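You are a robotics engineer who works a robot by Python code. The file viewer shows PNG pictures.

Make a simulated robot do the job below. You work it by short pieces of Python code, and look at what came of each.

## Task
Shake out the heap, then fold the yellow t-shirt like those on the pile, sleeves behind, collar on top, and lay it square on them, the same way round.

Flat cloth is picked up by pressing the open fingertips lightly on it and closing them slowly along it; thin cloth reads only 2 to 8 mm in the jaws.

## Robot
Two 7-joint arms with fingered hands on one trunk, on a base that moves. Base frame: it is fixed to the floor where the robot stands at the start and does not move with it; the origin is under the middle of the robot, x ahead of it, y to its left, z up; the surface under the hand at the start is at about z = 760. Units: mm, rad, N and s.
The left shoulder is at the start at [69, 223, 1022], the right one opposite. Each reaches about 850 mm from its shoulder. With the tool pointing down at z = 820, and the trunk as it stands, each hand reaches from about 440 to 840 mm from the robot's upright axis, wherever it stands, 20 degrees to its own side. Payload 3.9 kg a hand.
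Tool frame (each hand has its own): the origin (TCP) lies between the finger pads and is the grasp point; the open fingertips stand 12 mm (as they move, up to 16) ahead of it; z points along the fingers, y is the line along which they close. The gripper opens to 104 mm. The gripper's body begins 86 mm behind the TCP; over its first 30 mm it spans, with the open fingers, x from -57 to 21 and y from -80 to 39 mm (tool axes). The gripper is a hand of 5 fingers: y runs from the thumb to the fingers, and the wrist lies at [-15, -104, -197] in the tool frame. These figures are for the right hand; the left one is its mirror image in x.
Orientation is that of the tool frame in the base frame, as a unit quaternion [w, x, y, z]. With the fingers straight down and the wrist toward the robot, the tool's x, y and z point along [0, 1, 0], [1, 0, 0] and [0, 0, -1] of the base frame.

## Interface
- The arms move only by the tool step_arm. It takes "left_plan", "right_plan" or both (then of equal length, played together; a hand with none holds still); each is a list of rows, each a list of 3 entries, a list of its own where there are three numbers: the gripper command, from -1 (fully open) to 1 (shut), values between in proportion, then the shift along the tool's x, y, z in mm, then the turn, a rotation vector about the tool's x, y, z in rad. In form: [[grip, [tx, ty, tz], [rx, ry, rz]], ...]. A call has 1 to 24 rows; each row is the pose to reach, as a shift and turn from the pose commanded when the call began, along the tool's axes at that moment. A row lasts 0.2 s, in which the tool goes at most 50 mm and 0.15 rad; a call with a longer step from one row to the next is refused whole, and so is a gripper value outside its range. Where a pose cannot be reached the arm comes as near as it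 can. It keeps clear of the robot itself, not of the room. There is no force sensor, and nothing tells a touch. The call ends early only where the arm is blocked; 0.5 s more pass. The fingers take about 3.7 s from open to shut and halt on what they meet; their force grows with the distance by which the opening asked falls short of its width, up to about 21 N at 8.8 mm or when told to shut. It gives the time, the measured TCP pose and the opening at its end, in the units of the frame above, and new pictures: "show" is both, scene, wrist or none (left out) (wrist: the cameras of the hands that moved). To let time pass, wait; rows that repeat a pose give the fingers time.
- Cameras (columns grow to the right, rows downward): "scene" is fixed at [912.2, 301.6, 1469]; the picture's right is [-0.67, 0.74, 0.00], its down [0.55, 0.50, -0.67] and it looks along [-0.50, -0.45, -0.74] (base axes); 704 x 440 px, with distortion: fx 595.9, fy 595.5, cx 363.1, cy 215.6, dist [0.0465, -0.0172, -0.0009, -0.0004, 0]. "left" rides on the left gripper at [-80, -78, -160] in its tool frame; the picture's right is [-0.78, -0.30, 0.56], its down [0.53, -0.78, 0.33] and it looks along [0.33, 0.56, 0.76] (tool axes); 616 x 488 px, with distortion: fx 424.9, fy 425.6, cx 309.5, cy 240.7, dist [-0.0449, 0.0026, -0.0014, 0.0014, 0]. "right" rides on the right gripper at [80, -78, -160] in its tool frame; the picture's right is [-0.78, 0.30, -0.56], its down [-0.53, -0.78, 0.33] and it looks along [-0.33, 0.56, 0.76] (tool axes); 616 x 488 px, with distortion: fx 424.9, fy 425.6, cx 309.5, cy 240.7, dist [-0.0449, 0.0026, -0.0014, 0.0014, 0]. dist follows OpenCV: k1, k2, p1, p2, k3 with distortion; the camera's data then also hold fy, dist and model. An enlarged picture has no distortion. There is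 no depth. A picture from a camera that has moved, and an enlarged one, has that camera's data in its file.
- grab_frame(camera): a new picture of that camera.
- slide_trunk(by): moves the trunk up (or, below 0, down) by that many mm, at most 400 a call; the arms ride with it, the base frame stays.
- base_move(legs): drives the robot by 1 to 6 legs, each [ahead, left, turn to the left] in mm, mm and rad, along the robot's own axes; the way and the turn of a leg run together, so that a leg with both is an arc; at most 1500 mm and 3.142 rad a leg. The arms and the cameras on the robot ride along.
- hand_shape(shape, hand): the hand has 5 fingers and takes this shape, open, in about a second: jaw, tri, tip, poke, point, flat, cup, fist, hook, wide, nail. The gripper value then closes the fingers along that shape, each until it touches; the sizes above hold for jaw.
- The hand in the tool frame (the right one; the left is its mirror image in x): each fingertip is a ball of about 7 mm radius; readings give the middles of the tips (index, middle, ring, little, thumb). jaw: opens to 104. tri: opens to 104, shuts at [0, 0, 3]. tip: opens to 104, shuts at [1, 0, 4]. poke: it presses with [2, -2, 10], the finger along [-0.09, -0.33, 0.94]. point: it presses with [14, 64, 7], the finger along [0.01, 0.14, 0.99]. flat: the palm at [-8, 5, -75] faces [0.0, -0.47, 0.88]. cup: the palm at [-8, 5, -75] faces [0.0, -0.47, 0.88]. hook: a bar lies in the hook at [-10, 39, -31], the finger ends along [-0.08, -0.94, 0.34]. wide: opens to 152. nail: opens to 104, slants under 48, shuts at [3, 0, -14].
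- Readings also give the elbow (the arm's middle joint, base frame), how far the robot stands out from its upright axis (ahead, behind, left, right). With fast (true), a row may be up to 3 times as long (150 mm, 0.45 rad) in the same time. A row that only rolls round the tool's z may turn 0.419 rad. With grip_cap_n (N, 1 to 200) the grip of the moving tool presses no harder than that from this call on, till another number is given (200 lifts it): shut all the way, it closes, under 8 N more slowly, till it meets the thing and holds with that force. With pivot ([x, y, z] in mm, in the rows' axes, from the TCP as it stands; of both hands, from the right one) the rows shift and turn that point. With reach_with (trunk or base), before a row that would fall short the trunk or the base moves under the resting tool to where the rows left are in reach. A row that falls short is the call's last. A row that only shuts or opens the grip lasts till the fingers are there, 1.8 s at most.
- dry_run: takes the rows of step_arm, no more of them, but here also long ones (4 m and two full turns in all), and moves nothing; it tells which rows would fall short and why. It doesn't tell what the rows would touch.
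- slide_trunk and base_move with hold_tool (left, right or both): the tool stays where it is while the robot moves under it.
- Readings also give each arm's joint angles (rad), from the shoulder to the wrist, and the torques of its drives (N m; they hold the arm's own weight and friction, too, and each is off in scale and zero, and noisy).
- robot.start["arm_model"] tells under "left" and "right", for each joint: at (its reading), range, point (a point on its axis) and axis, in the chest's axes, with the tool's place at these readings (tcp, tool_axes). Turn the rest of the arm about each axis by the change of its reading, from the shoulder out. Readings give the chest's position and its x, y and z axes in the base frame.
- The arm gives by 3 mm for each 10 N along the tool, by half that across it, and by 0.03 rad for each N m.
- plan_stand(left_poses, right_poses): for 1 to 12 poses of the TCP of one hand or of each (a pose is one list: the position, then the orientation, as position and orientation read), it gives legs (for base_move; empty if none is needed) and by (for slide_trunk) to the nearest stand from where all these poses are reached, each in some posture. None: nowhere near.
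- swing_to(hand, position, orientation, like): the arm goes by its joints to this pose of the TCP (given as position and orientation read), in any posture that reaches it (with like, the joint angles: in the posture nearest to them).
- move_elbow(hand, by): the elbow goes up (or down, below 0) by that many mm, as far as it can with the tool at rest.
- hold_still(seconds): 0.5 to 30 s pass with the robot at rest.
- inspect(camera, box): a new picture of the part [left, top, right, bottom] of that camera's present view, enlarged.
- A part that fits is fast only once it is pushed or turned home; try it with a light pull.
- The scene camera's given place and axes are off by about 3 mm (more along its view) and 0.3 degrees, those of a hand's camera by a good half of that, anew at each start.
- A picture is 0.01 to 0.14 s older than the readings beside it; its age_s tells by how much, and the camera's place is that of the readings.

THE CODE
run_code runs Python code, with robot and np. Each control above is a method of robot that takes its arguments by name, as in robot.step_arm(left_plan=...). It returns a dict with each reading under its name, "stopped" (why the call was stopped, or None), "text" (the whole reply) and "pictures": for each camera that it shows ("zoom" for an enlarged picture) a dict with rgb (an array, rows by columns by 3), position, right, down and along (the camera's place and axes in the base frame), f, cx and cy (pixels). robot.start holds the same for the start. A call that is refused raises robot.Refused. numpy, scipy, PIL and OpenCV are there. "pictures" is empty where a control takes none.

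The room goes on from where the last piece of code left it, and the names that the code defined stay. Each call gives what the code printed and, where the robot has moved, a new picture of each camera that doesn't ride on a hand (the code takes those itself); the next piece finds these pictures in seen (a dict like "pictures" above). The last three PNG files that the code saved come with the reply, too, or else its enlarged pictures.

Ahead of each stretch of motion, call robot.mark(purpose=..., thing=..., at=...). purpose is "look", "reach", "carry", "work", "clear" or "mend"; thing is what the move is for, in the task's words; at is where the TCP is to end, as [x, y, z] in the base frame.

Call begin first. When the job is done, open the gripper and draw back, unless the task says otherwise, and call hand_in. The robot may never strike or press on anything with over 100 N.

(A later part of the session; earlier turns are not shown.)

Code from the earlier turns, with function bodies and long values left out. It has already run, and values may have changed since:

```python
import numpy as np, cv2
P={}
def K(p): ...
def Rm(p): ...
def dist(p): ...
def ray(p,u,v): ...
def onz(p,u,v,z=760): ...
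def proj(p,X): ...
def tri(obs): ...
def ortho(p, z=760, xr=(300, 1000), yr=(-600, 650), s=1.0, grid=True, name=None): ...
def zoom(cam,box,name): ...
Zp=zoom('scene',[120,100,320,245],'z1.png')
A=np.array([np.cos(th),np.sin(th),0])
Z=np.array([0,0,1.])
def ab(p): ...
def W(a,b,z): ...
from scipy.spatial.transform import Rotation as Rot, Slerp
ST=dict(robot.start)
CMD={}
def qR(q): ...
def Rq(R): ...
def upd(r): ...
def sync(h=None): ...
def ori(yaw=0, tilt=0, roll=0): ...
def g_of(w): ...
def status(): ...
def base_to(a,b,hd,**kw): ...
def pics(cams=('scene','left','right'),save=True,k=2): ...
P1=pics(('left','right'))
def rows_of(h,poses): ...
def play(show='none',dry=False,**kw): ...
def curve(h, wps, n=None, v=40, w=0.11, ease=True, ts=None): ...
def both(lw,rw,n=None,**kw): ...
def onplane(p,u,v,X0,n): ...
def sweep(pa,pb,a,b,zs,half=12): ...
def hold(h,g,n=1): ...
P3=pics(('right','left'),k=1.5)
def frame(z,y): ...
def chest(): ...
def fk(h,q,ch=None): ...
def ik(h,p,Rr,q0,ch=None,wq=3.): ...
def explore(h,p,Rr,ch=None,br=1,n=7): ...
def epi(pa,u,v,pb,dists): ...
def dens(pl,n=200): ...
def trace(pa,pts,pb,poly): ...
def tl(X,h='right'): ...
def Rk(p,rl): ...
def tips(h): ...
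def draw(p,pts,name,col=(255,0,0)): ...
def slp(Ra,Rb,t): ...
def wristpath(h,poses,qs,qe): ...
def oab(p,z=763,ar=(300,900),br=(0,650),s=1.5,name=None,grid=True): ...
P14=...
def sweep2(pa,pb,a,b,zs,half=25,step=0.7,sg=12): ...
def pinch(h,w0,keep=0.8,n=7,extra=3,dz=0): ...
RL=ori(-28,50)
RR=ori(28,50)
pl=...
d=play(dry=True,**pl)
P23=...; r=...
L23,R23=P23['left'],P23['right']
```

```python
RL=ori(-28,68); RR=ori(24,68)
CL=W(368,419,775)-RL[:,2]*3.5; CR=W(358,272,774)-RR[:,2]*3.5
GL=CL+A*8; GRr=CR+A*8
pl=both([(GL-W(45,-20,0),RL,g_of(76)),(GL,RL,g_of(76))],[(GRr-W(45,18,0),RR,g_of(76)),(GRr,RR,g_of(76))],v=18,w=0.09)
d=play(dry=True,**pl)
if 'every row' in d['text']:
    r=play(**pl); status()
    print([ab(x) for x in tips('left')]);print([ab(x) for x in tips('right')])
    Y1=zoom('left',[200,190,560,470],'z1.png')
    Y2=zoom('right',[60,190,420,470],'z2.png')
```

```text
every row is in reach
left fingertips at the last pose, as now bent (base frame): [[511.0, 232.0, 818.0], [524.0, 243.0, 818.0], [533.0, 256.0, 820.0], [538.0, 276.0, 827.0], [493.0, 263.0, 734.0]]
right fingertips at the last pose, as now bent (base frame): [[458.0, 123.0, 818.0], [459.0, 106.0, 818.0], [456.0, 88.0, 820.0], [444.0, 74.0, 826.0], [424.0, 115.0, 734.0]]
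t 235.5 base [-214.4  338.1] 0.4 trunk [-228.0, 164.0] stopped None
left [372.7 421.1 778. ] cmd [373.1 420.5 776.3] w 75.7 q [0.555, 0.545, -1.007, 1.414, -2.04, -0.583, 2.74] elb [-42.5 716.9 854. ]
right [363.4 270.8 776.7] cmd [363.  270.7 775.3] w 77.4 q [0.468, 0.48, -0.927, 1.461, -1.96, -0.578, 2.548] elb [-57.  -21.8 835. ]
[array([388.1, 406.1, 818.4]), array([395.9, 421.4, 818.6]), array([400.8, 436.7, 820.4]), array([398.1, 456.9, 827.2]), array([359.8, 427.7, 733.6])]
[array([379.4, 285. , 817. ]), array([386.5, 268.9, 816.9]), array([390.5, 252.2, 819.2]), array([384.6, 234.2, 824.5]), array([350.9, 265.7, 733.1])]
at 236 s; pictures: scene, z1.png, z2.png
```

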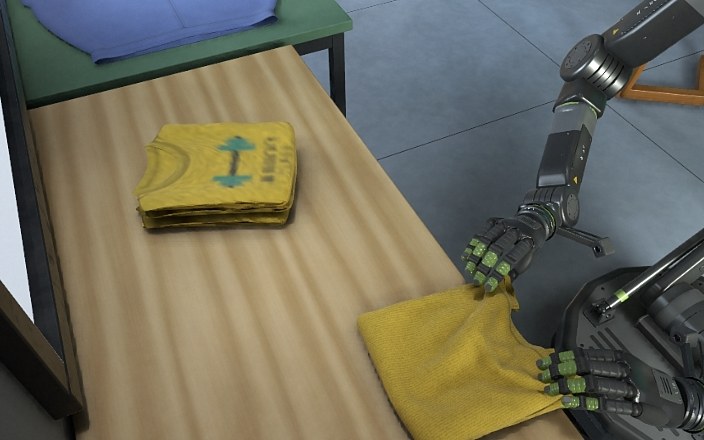

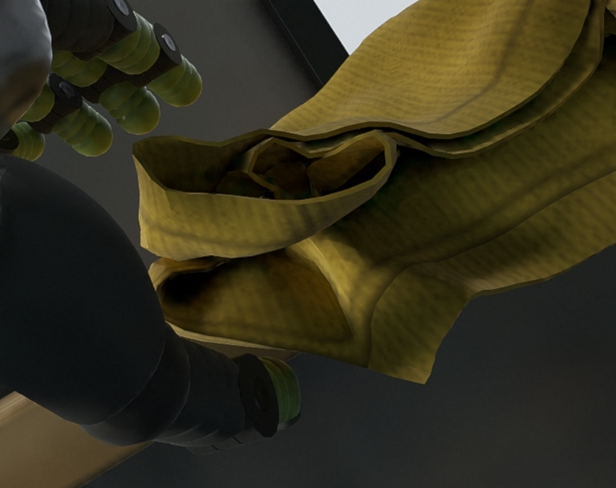

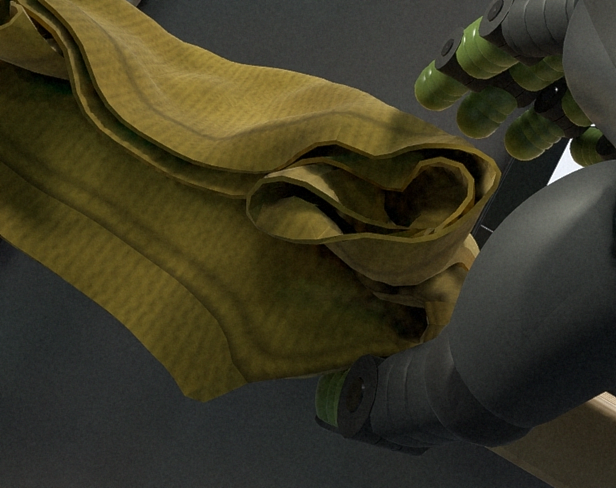

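```python
n=14; pl=dict(left=[],right=[])
for i in range(1,n+5):
    t=min(i/n,1); g=g_of(76*(1-t)) if t<1 else 1.
    pl['left'].append((GL-A*6*t+Z*2*t,RL,g)); pl['right'].append((GRr-A*3*t+Z*1*t,RR,g))
r=play(grip_cap_n=14,**pl); status(); print(ST['left_fingertips'],ST['right_fingertips'])
Y1=zoom('left',[200,190,560,470],'z1.png')
Y2=zoom('right',[60,190,420,470],'z2.png')
Y3=zoom('scene',[420,230,620,430],'z3.png')
```

```text
t 242.5 base [-214.4  338.1] 0.4 trunk [-228.0, 164.0] stopped None
left [366.3 421.1 779.8] cmd [367.1 420.5 778.3] w 12.9 q [0.538, 0.555, -0.997, 1.443, -2.028, -0.578, 2.716] elb [-46.7 719.5 853. ]
right [360.8 270.4 778.1] cmd [360.  270.7 776.3] w 12.7 q [0.461, 0.483, -0.922, 1.475, -1.953, -0.574, 2.536] elb [-59.8 -22.9 835. ]
[[-5.5, 12.5, 2.8], [12.0, 12.5, 2.7], [27.1, 10.1, 0.0], [42.8, 12.2, -12.0], [-1.0, -8.5, 0.5]] [[5.8, 13.8, 4.6], [-10.4, 13.3, 2.5], [-27.5, 9.8, 0.9], [-43.0, 11.6, -11.9], [1.1, -6.6, -0.5]]
at 243 s; pictures: scene, z1.png, z2.png, z3.png
```

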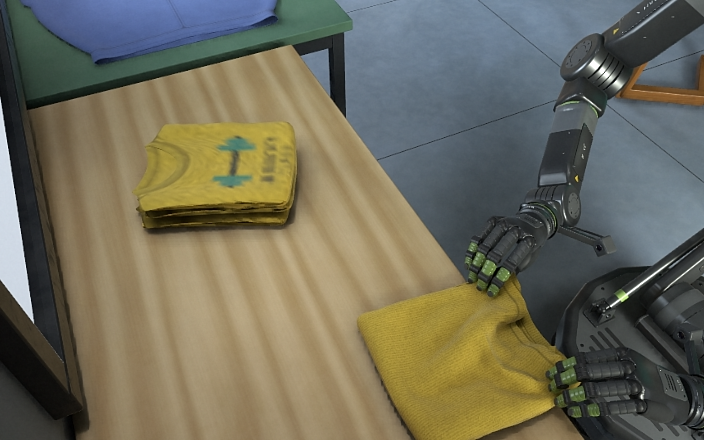

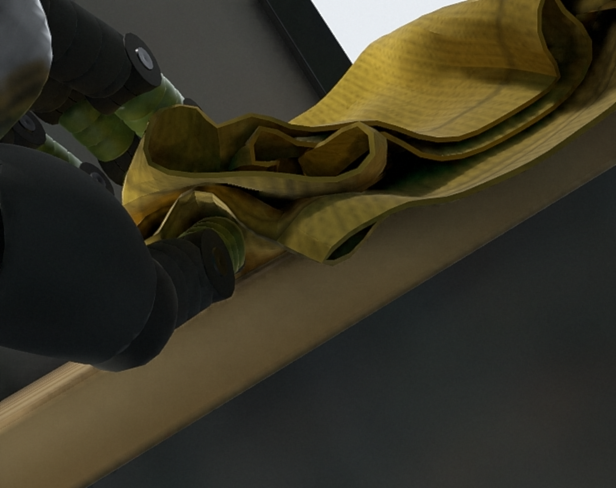

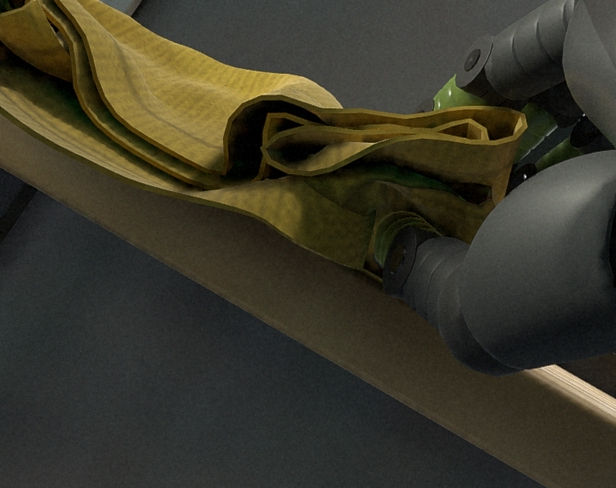

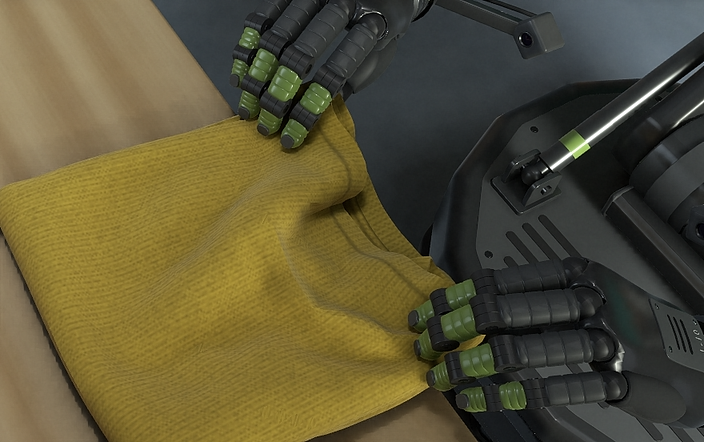

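```python
# pile corners from scene + hand views
Lp=P14['left']; 
for n_,o in dict(botL=[(Zp,548,316),(P['right'],312/2,770/2),(P1['right'],508/2,806/2),(Lp,612/2,374/2)],botR=[(Zp,565,70),(Lp,735/2,187/2),(P3['right'],440/1.5,730/1.5)][:2],shL=[(Zp,120,337),(P['right'],655/2,636/2),(P1['right'],716/2,555/2),(P3['right'],408/1.5,467/1.5)]).items():
    X,e=tri(o); print(n_,ab(X),np.round(e,1))
oab(P3['right'],z=818,name='o1.png',ar=(450,800),br=(-300,60),s=2.2)
oab(Zp,z=818,name='o2.png',ar=(450,800),br=(-300,60),s=2.2)
def rotb(deg,yaw=0): return Rot.from_rotvec(W(-np.sin(np.radians(yaw)),np.cos(np.radians(yaw)),0)*np.radians(deg)).as_matrix()
def rz(deg): return Rot.from_euler('z',np.radians(deg)).as_matrix()
print(ab(rotb(68,-2)@RL[:,2]),ab(rotb(68,-2)@RL[:,1]))
cp,cR=chest(); bx=W(-214.4,338.1,0)
for d_ in (620,660):
    e_=W(np.cos(np.radians(-23)),np.sin(np.radians(-23)),0); f_=np.cross(Z,e_); F=W(525,-70,0)
    b_=F+e_*(175-d_); ch=(b_+rz(-23.4)@(cp-bx),rz(-23.4)@cR)
    for s_,z_,t_ in ((0,1030,62),(175,855,85),(175,855,100)):
        print(d_,ab(b_),s_,t_,explore('left',F+e_*s_+f_*79+Z*z_,rz(-21)@rotb(t_,-2)@RL,ch,-1)[:1])
```

```text
botL [564.2  19.8 813.3] [6.1 4.1 5.7 1.6]
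botR [ 492.  -162.1  809.2] [3.1 3.1]
shL [757.3 -57.1 814.2] [6.3 0.8 1.2 6.2]
[-0.  -0.4 -0.9] [ 1.  -0.2  0. ]
620 [115.4 103.9   0. ] 0 62 [(0.27, [2.21, 0.92, -1.9, 2.24, 1.21, -0.84, 1.5], [504.0, 450.0, 1215.0])]
620 [115.4 103.9   0. ] 175 85 [(0.9, [1.55, 0.5, -1.56, 1.16, 1.65, -0.93, 0.65], [561.0, 306.0, 1073.0])]
620 [115.4 103.9   0. ] 175 100 [(0.72, [1.56, 0.32, -1.56, 0.77, 1.89, -1.21, 0.47], [558.0, 247.0, 1076.0])]
660 [ 78.6 119.5   0. ] 0 62 [(0.42, [2.17, 0.87, -1.9, 2.1, 1.26, -0.8, 1.39], [477.0, 449.0, 1213.0])]
660 [ 78.6 119.5   0. ] 175 85 [(0.76, [1.55, 0.36, -1.56, 0.86, 1.77, -0.96, 0.46], [523.0, 277.0, 1074.0])]
660 [ 78.6 119.5   0. ] 175 100 []
at 243 s; pictures: o1.png, o2.png
```

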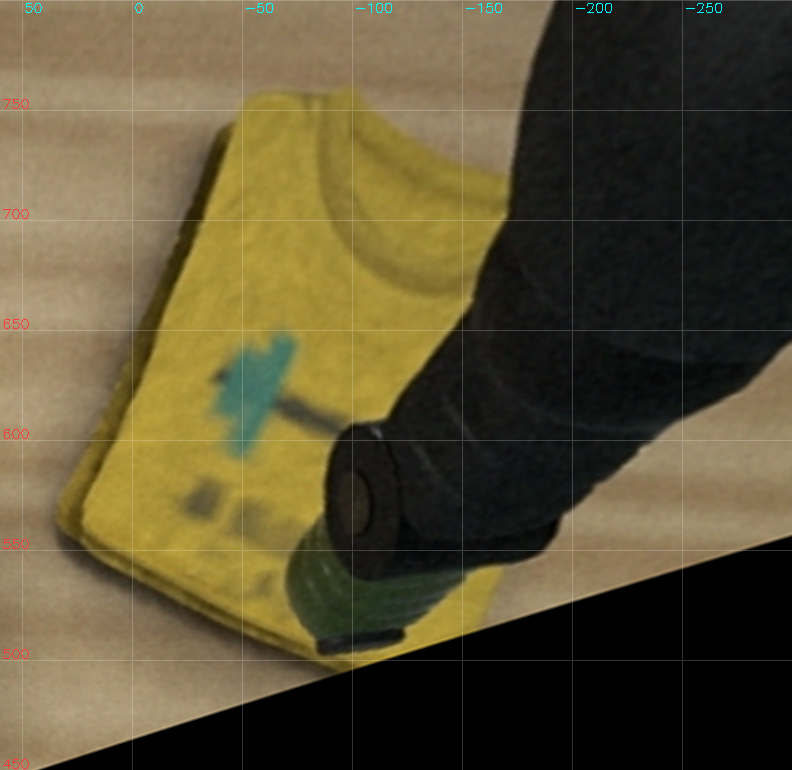

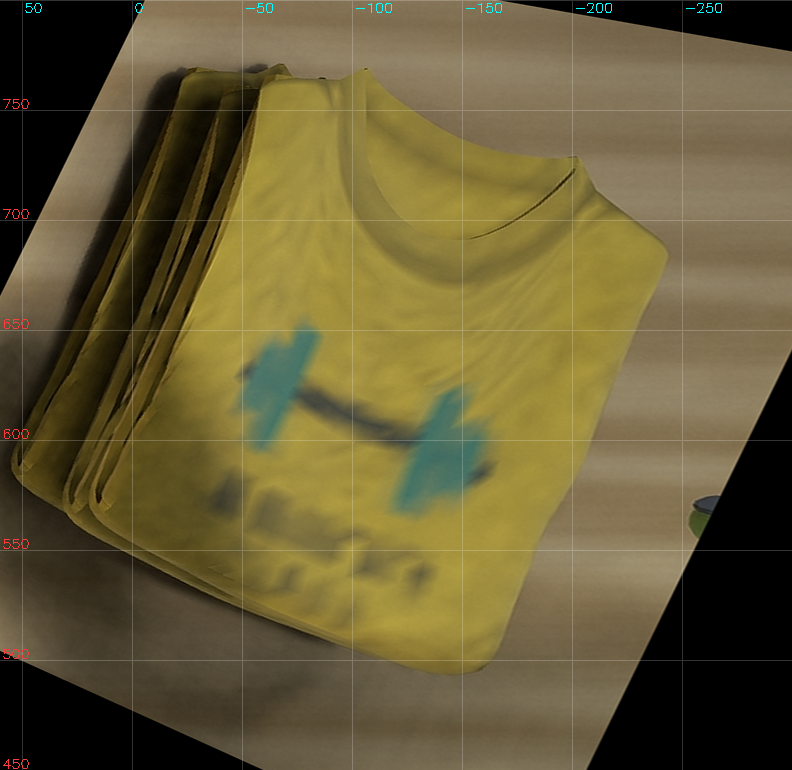

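```python
RL0,RR0=CMD['left'][1],CMD['right'][1]
def pair(c,half,yaw,rot):
    f_=W(-np.sin(np.radians(yaw)),np.cos(np.radians(yaw)),0); Rw=rz(yaw+2)@rotb(rot,-2)
    return (c+f_*half,Rw@RL0,1),(c-f_*half,Rw@RR0,1)
ws=[pair(W(372,345,850),77,-2,22),pair(W(375,344,930),79,-1,45),pair(W(335,343,1015),79,0,58),pair(W(245,341,1070),79,0,60)]
pl=both([w[0] for w in ws],[w[1] for w in ws],n=18)
d=play(dry=True,**pl)
if 'every row' in d['text']:
    robot.mark(purpose='carry',thing='folded yellow t-shirt to the pile',at=W(715,-65,855).round().tolist())
    r=play(**pl); status()
    P24=pics(('left','right'),k=1.5)
```

```text
every row is in reach
left fingertips at the last pose, as now bent (base frame): [[389.0, 287.0, 1073.0], [398.0, 299.0, 1067.0], [404.0, 315.0, 1063.0], [415.0, 330.0, 1068.0], [375.0, 301.0, 1070.0]]
right fingertips at the last pose, as now bent (base frame): [[338.0, 156.0, 1073.0], [336.0, 140.0, 1067.0], [330.0, 125.0, 1062.0], [326.0, 106.0, 1068.0], [319.0, 155.0, 1070.0]]
t 248.1 base [-214.4  338.1] 0.4 trunk [-228.0, 164.0] stopped None
left [ 243.1  419.5 1071.8] cmd [ 245.  420. 1070.] w 3.0 q [1.887, 0.913, -1.384, 2.176, 1.271, -1.121, 1.312] elb [  30.5  808.8 1159. ]
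right [ 243.3  262.5 1071.9] cmd [ 245.  262. 1070.] w 4.5 q [1.606, 0.84, -1.052, 2.185, 1.187, -1.318, 1.272] elb [  55.5 -116.7 1104. ]
at 249 s; pictures: scene, left.png, right.png
```

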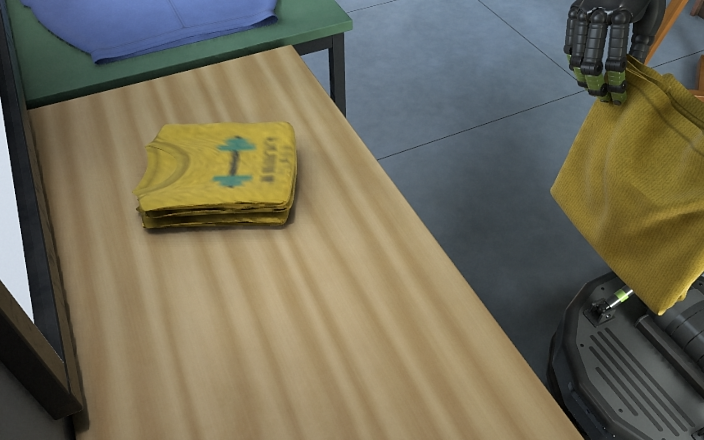

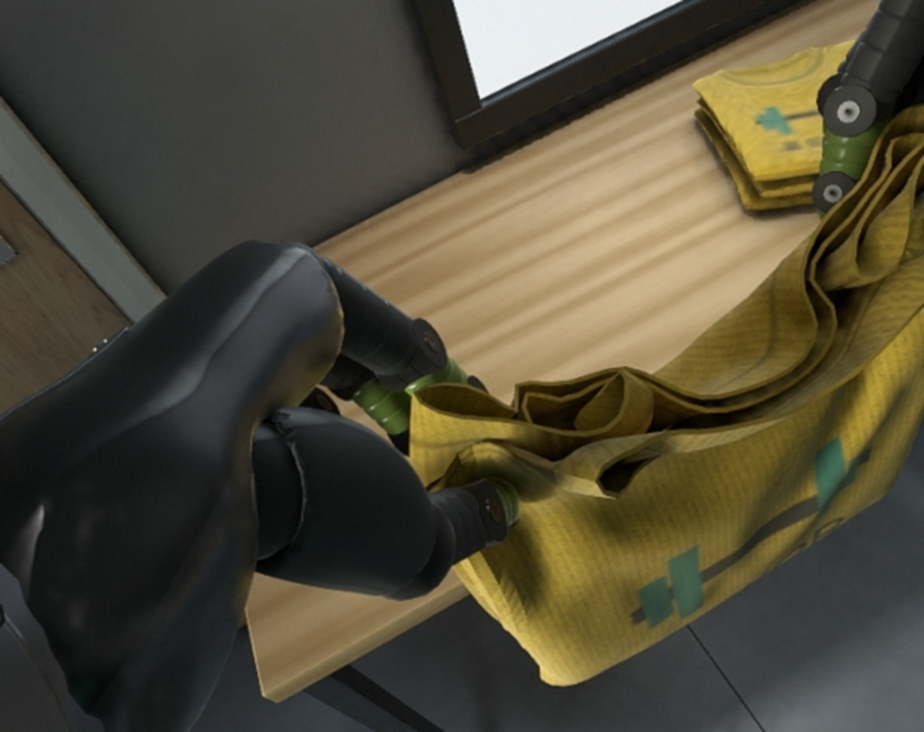

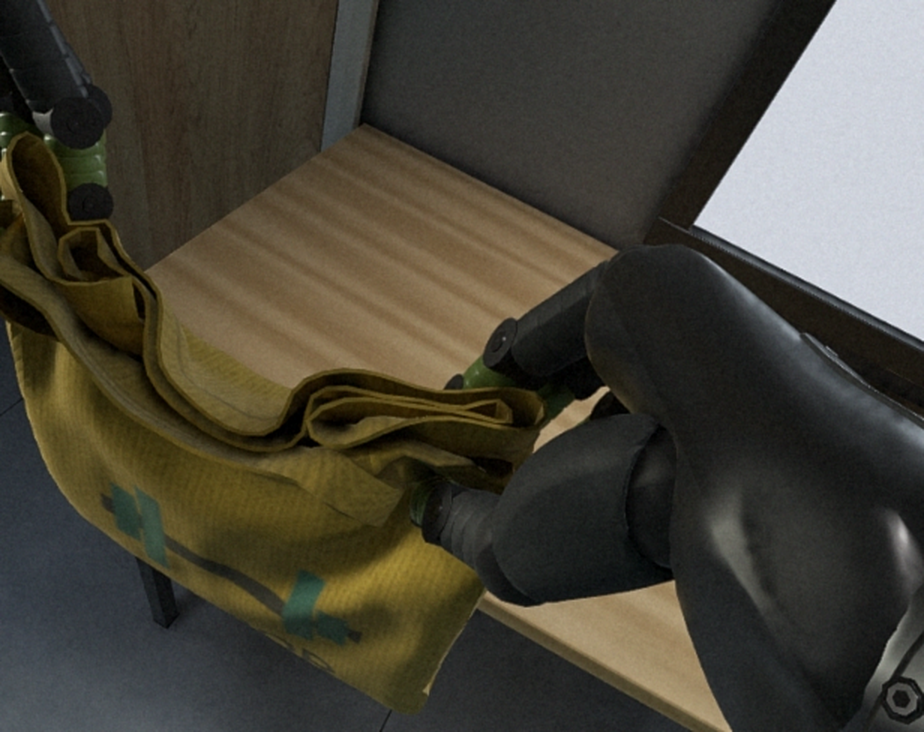

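```python
S24=pics(('scene',),save=False)['scene']
for o in ([(P24['left'],555/1.5,686/1.5),(S24,662,314)],[(P24['right'],410/1.5,712/1.5),(S24,550,193)]):
    X,e=tri(o); print(ab(X),np.round(e,1))
print(ST['left_fingertips'],ST['right_fingertips'])
r=base_to(100,106,-22); status()
r=robot.hold_still(seconds=1.0); upd(r)
P25=pics(('scene','left','right'),k=1.5)
```

```text
[243.9 428.3 863.2] [4.1 4.1]
[242.6 221.4 873.5] [8.9 8.9]
[[-5.6, 10.1, 3.5], [11.0, 10.1, 3.6], [26.6, 3.1, -0.3], [43.3, 6.2, -12.3], [-0.3, -8.6, 2.7]] [[5.6, 12.2, 3.9], [-10.2, 11.5, 3.9], [-28.0, 6.5, 0.7], [-43.2, 6.6, -12.6], [1.1, -6.7, 1.7]]
t 252.2 base [ 99.2 107. ] -22.1 trunk [-227.0, 164.0] stopped None
left [ 553.1    7.9 1071.7] cmd [ 553.1    7.9 1071.7] w 3.0 q [1.887, 0.913, -1.384, 2.176, 1.271, -1.121, 1.314] elb [ 505.1  448.8 1159. ]
right [ 493.6 -137.3 1072. ] cmd [ 493.6 -137.3 1072. ] w 4.5 q [1.606, 0.841, -1.052, 2.185, 1.187, -1.318, 1.272] elb [ 176.4 -417.3 1104. ]
at 254 s; pictures: scene, scene.png, left.png, right.png
```

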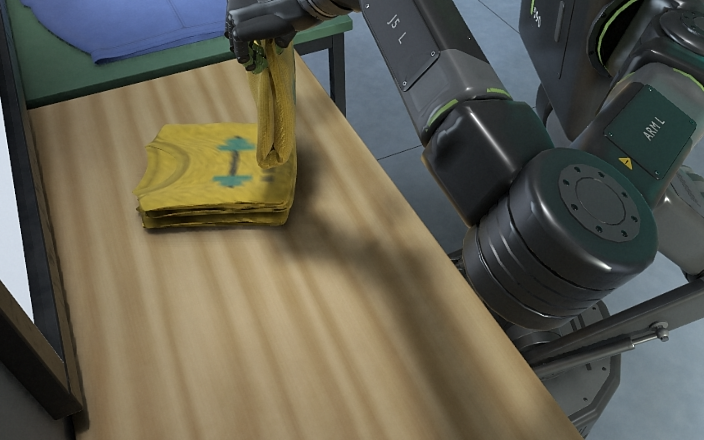

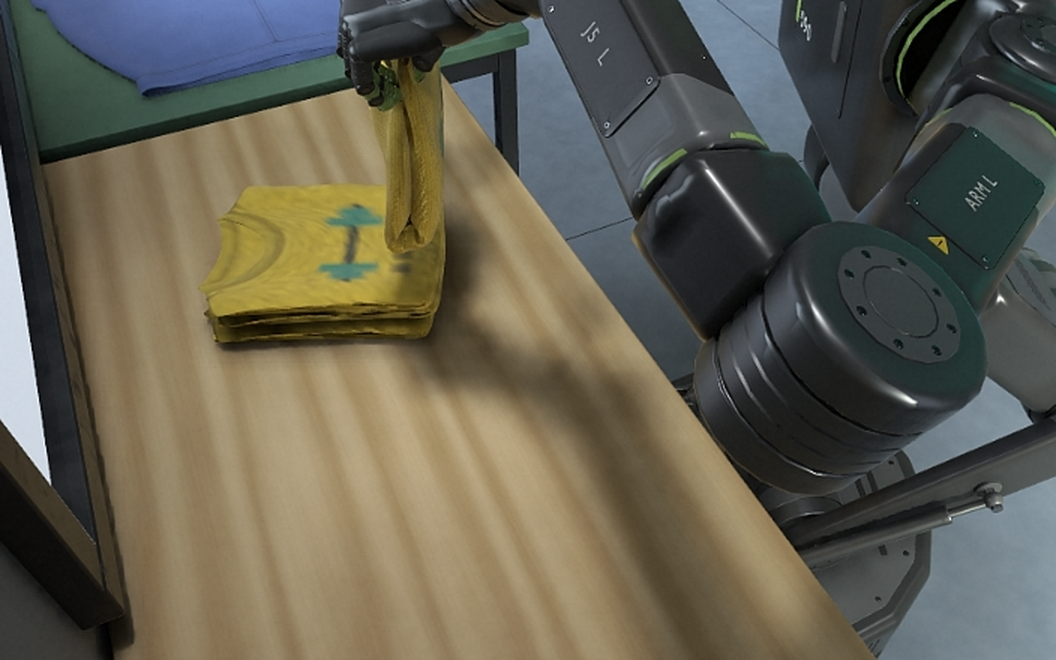

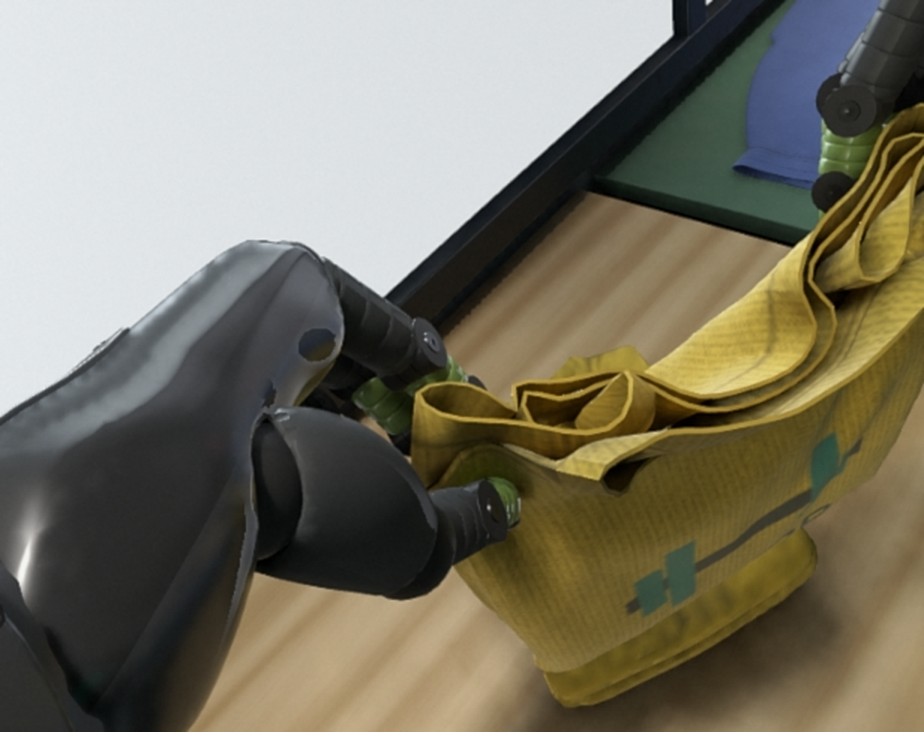

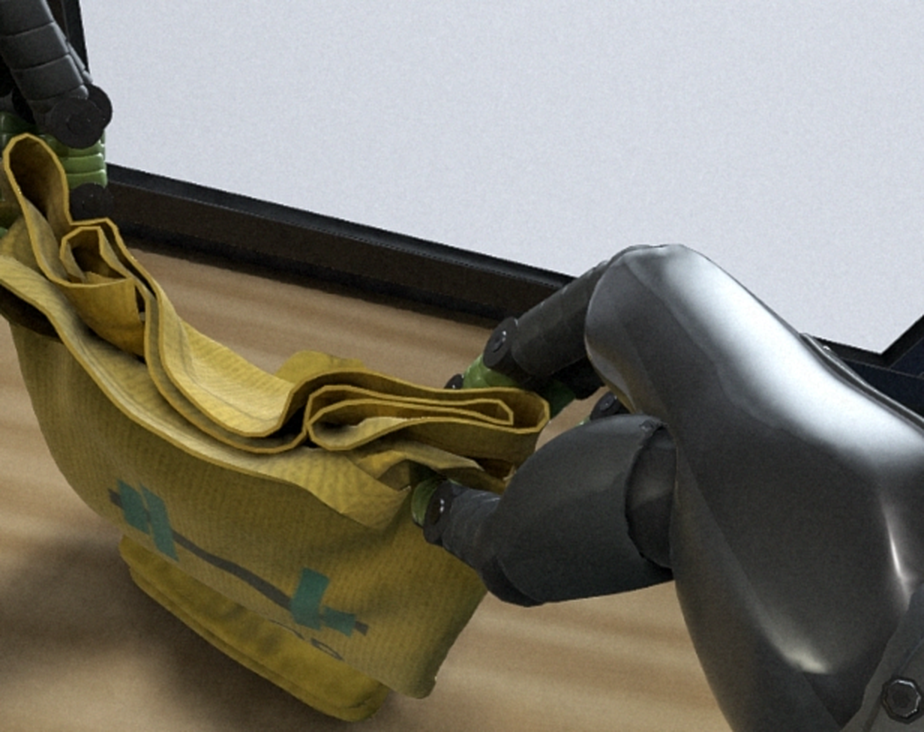

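```python
YP=-22; e_=W(np.cos(np.radians(YP)),np.sin(np.radians(YP)),0); f_=np.cross(Z,e_); F=W(521,-65,0)
def st(X): X=np.array(X,float); return np.array([(X-F)@e_,(X-F)@f_,X[2]]).round(1)
def PW(s,t,z): return F+e_*s+f_*t+Z*z
L25,R25,S25=P25['left'],P25['right'],P25['scene']
print('TCP',st(ST['left_position']),st(ST['right_position']))
for n_,o in dict(pk_left=[(L25,543/1.5,668/1.5),(S25,274,166)],pile_nl=[(L25,562/1.5,701/1.5),(R25,122/1.5,548/1.5)],pile_nr=[(L25,812/1.5,560/1.5),(R25,365/1.5,718/1.5)],print_l=[(L25,630/1.5,607/1.5),(R25,110/1.5,496/1.5)],print_r=[(L25,858/1.5,445/1.5),(R25,365/1.5,630/1.5)],neckL=[(L25,620/1.5,492/1.5),(R25,0,300/1.5)]).items():
    X,e=tri(o); print(n_,st(X),np.round(e,1))
for s_ in (-10,0,10): print(s_,st(onplane(R25,422/1.5,696/1.5,PW(s_,0,0),e_)),st(onplane(L25,540/1.5,666/1.5,PW(s_,0,0),e_)))
for px in [(120,337),(183,76),(565,68),(548,316),(87,281),(125,144),(405,110),(380,266)]: print(st(onz(Zp,*px,815)))
Y1=zoom('scene',[200,20,340,200],'z1.png')
```

```text
TCP [   2.8   79.5 1071.6] [   2.2  -77.4 1071.9]
pk_left [ 14.3  92.  888.8] [8.4 8.4]
pile_nl [  8.5  94.6 810.9] [0.4 0.4]
pile_nr [  4.2 -93.  788.1] [0.3 0.3]
print_l [-17.9  49.  967.3] [0.8 0.8]
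print_r [-11.8 -72.7 968. ] [0.4 0.4]
neckL [ -32.1   51.6 1090.8] [1. 1.]
-10 [ -10.  -108.3  925.6] [-10.   92.7 942. ]
0 [   0.  -110.9  893.6] [  0.   93.5 911. ]
10 [  10.  -113.5  861.6] [ 10.   94.3 880. ]
[222.4  92.1 815. ]
[ 221.7 -107.7  815. ]
[  7.5 -99.5 815. ]
[ 13.9  92.9 815. ]
[245.6  52.1 815. ]
[244.4 -51.7 815. ]
[ 95.1 -69.3 815. ]
[ 99.4  51.9 815. ]
at 254 s; pictures: z1.png
```

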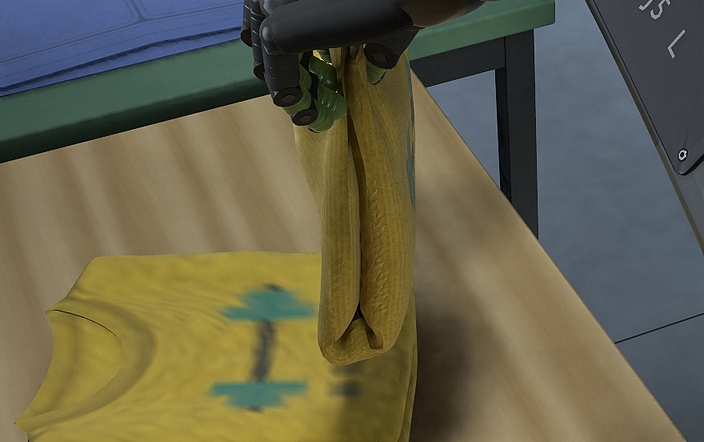

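```python
print(st(onplane(Y1,352,362,PW(0,94,0),f_)))
def pp(s,t,z,rot,half=82,dy=0): return pair(PW(s,t,z),half,YP+dy,rot)
ws=[pp(-6,9,1025,63,81),pp(8,9,1009,66,81),pp(46,8,998,72),pp(88,7,975,79,82,1),pp(125,6,945,86,82,1),pp(152,5,910,92,83,1.5),pp(166,4,885,95,83,2)]
pl=both([w[0] for w in ws],[w[1] for w in ws],n=22)
d=play(dry=True,**pl)
if 'every row' in d['text']:
    robot.mark(purpose='carry',thing='folded yellow t-shirt: lay it on the pile',at=PW(180,85,856).round().tolist())
    r=play(**pl); status()
    P26=pics(('left','right'),k=1.5)
    Y1=zoom('scene',[110,90,330,250],'z1.png')
```

```text
[ 27.4  94.  891.3]
every row is in reach
left fingertips at the last pose, as now bent (base frame): [[637.0, -317.0, 880.0], [647.0, -306.0, 872.0], [654.0, -290.0, 871.0], [672.0, -280.0, 873.0], [630.0, -301.0, 886.0]]
right fingertips at the last pose, as now bent (base frame): [[539.0, -429.0, 879.0], [528.0, -440.0, 872.0], [513.0, -449.0, 870.0], [506.0, -468.0, 873.0], [522.0, -424.0, 886.0]]
t 258.9 base [ 99.2 107. ] -22.1 trunk [-227.0, 164.0] stopped None
left [705.7 -46.  884.7] cmd [704.8 -45.5 885. ] w 3.0 q [1.578, 0.44, -1.475, 1.018, 1.735, -1.173, 0.632] elb [ 544.7  296.6 1082. ]
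right [ 648.1 -201.5  884.6] cmd [ 648.  -201.5  885. ] w 4.3 q [1.456, 0.347, -1.168, 0.913, 1.518, -1.33, 0.531] elb [ 299.3 -318.3 1049. ]
at 259 s; pictures: scene, left.png, right.png, z1.png
```

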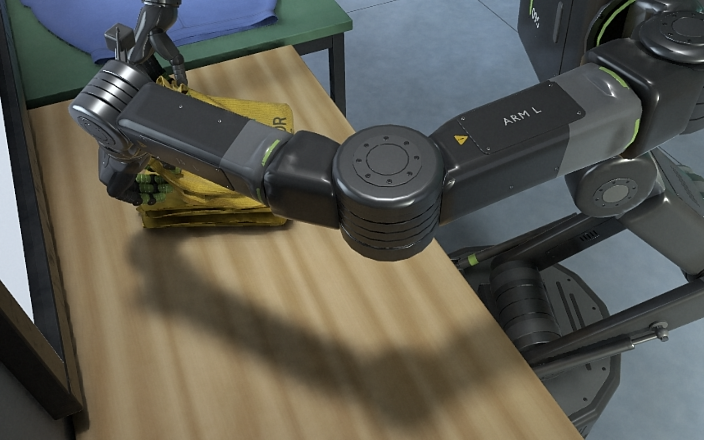

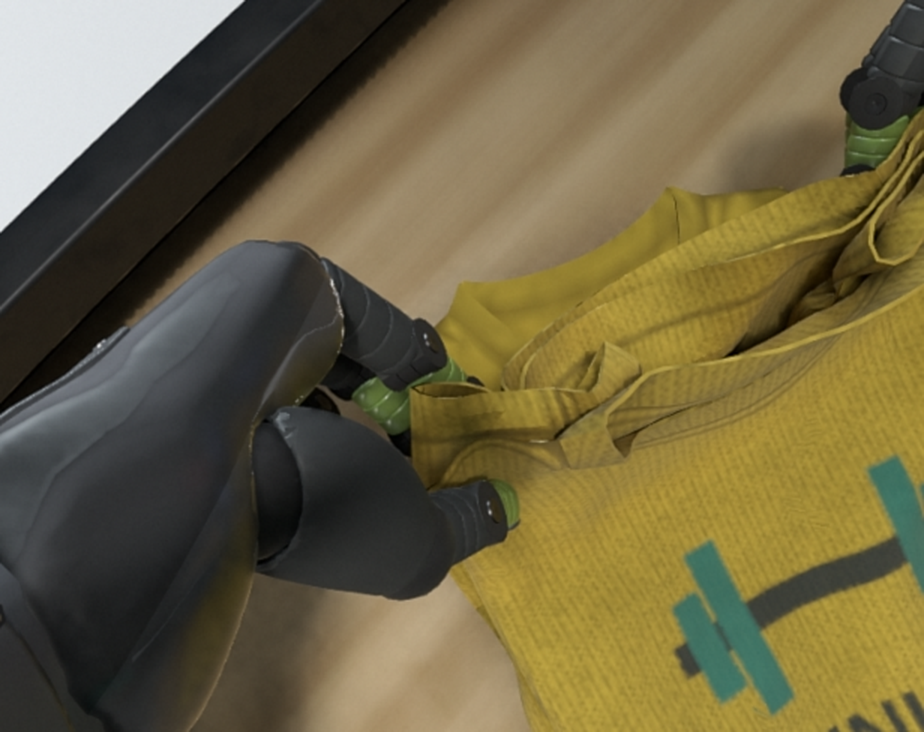

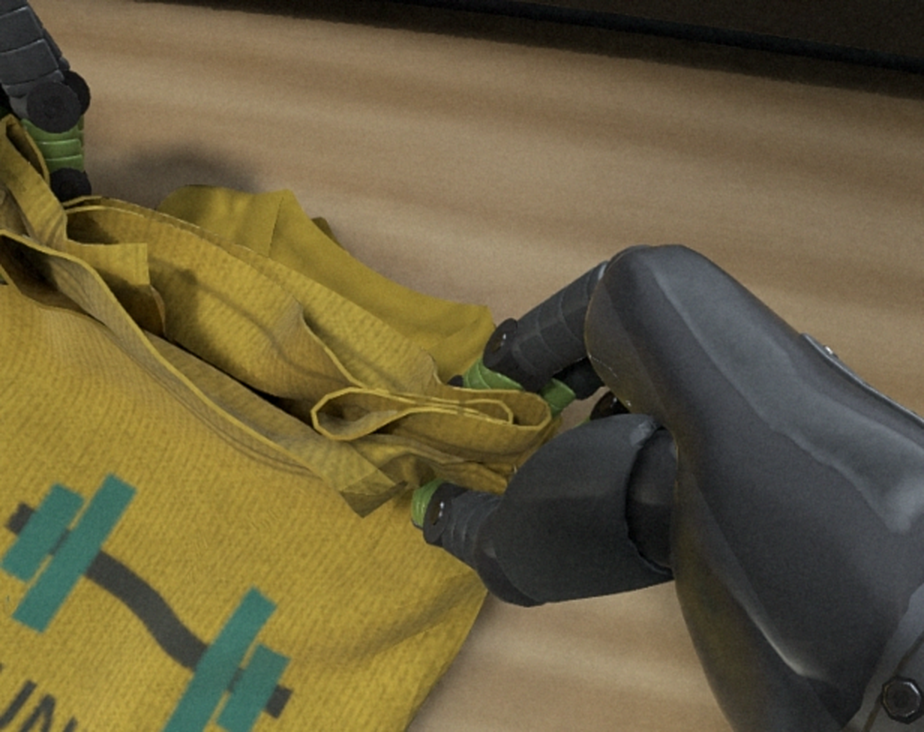

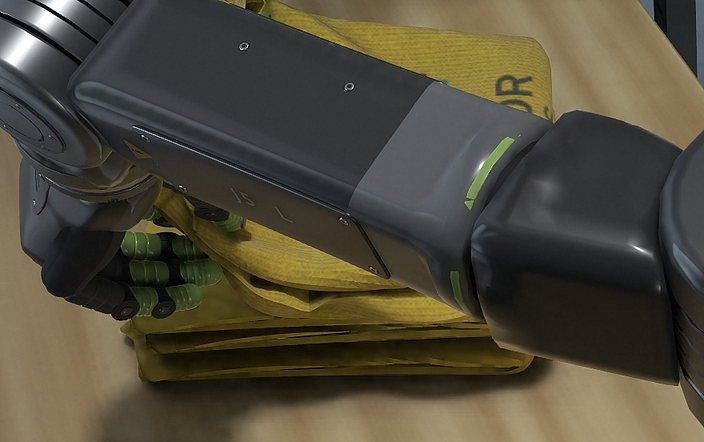

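```python
L26,R26=P26['left'],P26['right']
for n_,(l,r_) in dict(print_l=((678,661),(12,515)),bar_far=((700,545),(122,478)),bar_far2=((882,462),(263,593)),pileneckL=((462,282),(289,190)),pileneckR=((668,187),(490,305)),neckL=((622,463),(2,284))).items():
    X,e=tri([(L26,l[0]/1.5,l[1]/1.5),(R26,r_[0]/1.5,r_[1]/1.5)]); print(n_,st(X),np.round(e,1))
for z in (825,832,840): print(z,'near right corner',st(onz(Y1,543,43,z)),'near edge',st(onz(Y1,553,110,z)),'left edge',st(onz(Y1,440,322,z)),'R edge',st(onz(R26,410/1.5,728/1.5,z)),'L edge',st(onz(L26,540/1.5,728/1.5,z)))
print('pile print far ends',st(onz(Zp,328,240,818)),st(onz(Zp,342,146,818)), 'pile near edge',st(onz(Zp,581,130,812)))
```

```text
print_l [ 76.9  52.8 851.1] [1.8 1.8]
bar_far [107.5  26.1 848.8] [0.6 0.6]
bar_far2 [104.2 -42.8 858.8] [0.4 0.4]
pileneckL [240.6  52.1 813.9] [0.5 0.5]
pileneckR [240.2 -52.6 809.8] [0.3 0.3]
neckL [152.4  53.3 917.9] [0.7 0.7]
825 near right corner [   8.  -133.2  825. ] near edge [  1.2 -66.8 825. ] left edge [ 60.3 104.9 825. ] R edge [  80.9 -110.5  825. ] L edge [ 71.9 106.4 825. ]
832 near right corner [   7.3 -123.9  832. ] near edge [ 6.00e-01 -5.84e+01  8.32e+02] left edge [ 59.  111.5 832. ] R edge [  83.4 -109.8  832. ] L edge [ 74.6 106.  832. ]
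840 near right corner [   6.4 -113.4  840. ] near edge [-2.00e-01 -4.86e+01  8.40e+02] left edge [ 57.5 119.1 840. ] R edge [  86.4 -109.   840. ] L edge [ 77.7 105.5 840. ]
pile print far ends [126.7  34.2 818. ] [126.2 -38.2 818. ] pile near edge [ -1.5 -49.1 812. ]
at 259 s; pictures: none, as the robot has not moved
```

```python
ws=[pp(175,4,872,96,82,2),pp(181,4,861,96,82,2)]
pl=both([w[0] for w in ws],[w[1] for w in ws],n=4)
for i in range(1,9):
    l_,r_=pp(181+0.8*i,4,861+0.7*i,96,82,2)
    pl['left'].append((l_[0],l_[1],g_of(48))); pl['right'].append((r_[0],r_[1],g_of(48)))
d=play(dry=True,**pl)
if 'every row' in d['text']:
    r=play(**pl); status()
    P27=pics(('left','right'),k=1.5)
    Y1=zoom('scene',[110,90,330,250],'z1.png')
```

```text
every row is in reach
left fingertips at the last pose, as now bent (base frame): [[651.0, -332.0, 862.0], [661.0, -320.0, 854.0], [669.0, -305.0, 853.0], [687.0, -295.0, 855.0], [645.0, -315.0, 868.0]]
right fingertips at the last pose, as now bent (base frame): [[555.0, -443.0, 861.0], [544.0, -454.0, 854.0], [529.0, -463.0, 851.0], [522.0, -482.0, 854.0], [537.0, -439.0, 868.0]]
t 261.8 base [ 99.2 107. ] -22.1 trunk [-227.0, 164.0] stopped None
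left [724.4 -55.4 866.4] cmd [724.3 -54.4 866.6] w 46.0 q [1.55, 0.339, -1.452, 0.808, 1.751, -1.194, 0.513] elb [ 541.6  264.1 1073. ]
right [ 668.7 -209.1  866.3] cmd [ 668.2 -208.5  866.6] w 47.5 q [1.473, 0.229, -1.159, 0.651, 1.522, -1.328, 0.382] elb [ 323.4 -287.1 1053. ]
at 262 s; pictures: scene, left.png, right.png, z1.png
```

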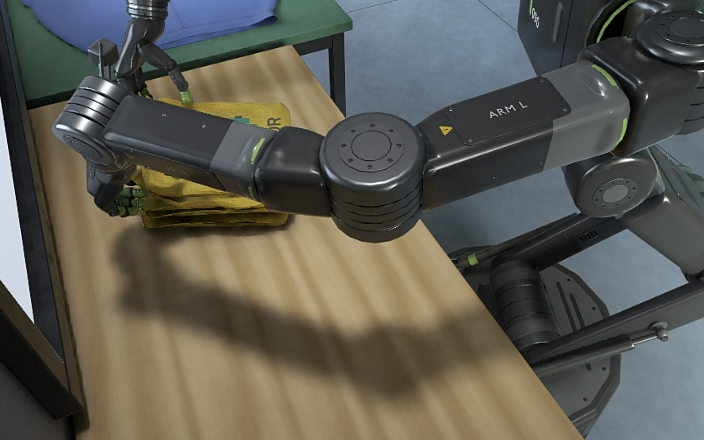

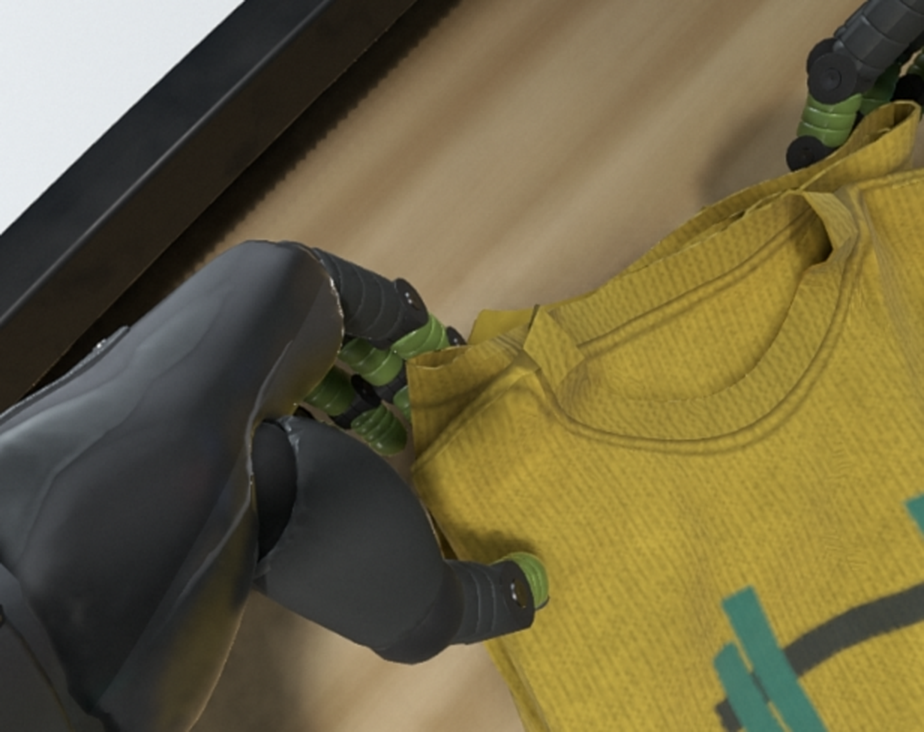

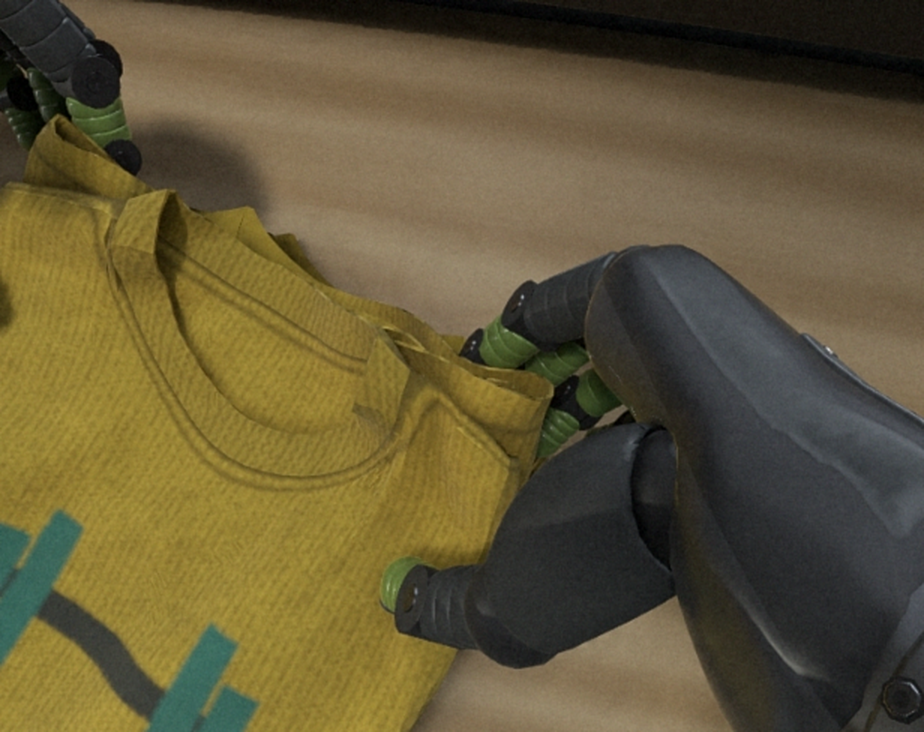

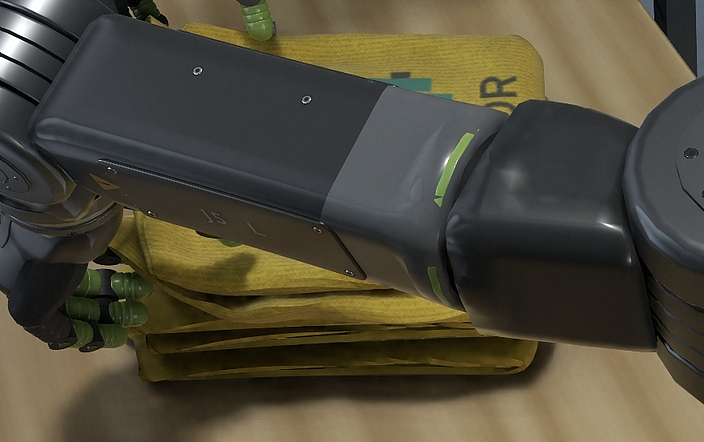

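```python
def op(w_,g): return (w_[0],w_[1],g)
ws=[pp(205,4,864,91,95,2),pp(218,4,872,84,114,2),pp(205,4,930,74,140,1),pp(130,2,1010,62,200,0)]
pl=both([op(w[0],g) for w,g in zip(ws,[g_of(56),g_of(66),-1,-1])],[op(w[1],g) for w,g in zip(ws,[g_of(56),g_of(66),-1,-1])],n=16,ts=[3,6,10,16],ease=False)
d=play(dry=True,**pl)
if 'every row' in d['text']:
    robot.mark(purpose='clear',thing='folded yellow t-shirt on the pile',at=PW(130,202,1010).round().tolist())
    r=play(**pl); status()
    P28=pics(('left','right'),k=1.5)
    Y1=zoom('scene',[110,80,330,250],'z1.png')
```

```text
every row is in reach
left fingertips at the last pose, as now bent (base frame): [[706.0, -229.0, 1012.0], [719.0, -221.0, 1006.0], [734.0, -212.0, 1002.0], [748.0, -201.0, 1009.0], [674.0, -176.0, 1002.0]]
right fingertips at the last pose, as now bent (base frame): [[445.0, -500.0, 1013.0], [437.0, -513.0, 1006.0], [429.0, -528.0, 1003.0], [419.0, -544.0, 1009.0], [391.0, -470.0, 1003.0]]
t 266.1 base [ 99.2 107. ] -22.1 trunk [-227.0, 164.0] stopped None
left [ 717.6   73.  1009.7] cmd [ 717.2   73.6 1010. ] w 95.9 q [1.691, 0.998, -1.405, 1.688, 1.499, -0.888, 0.67] elb [ 497.4  470.5 1116. ]
right [ 566.8 -298.1 1010.6] cmd [ 567.4 -297.3 1010. ] w 95.3 q [1.454, 0.942, -1.068, 1.689, 1.379, -1.042, 0.651] elb [ 142.4 -426.7 1073. ]
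at 269 s; pictures: scene, left.png, right.png, z1.png
```

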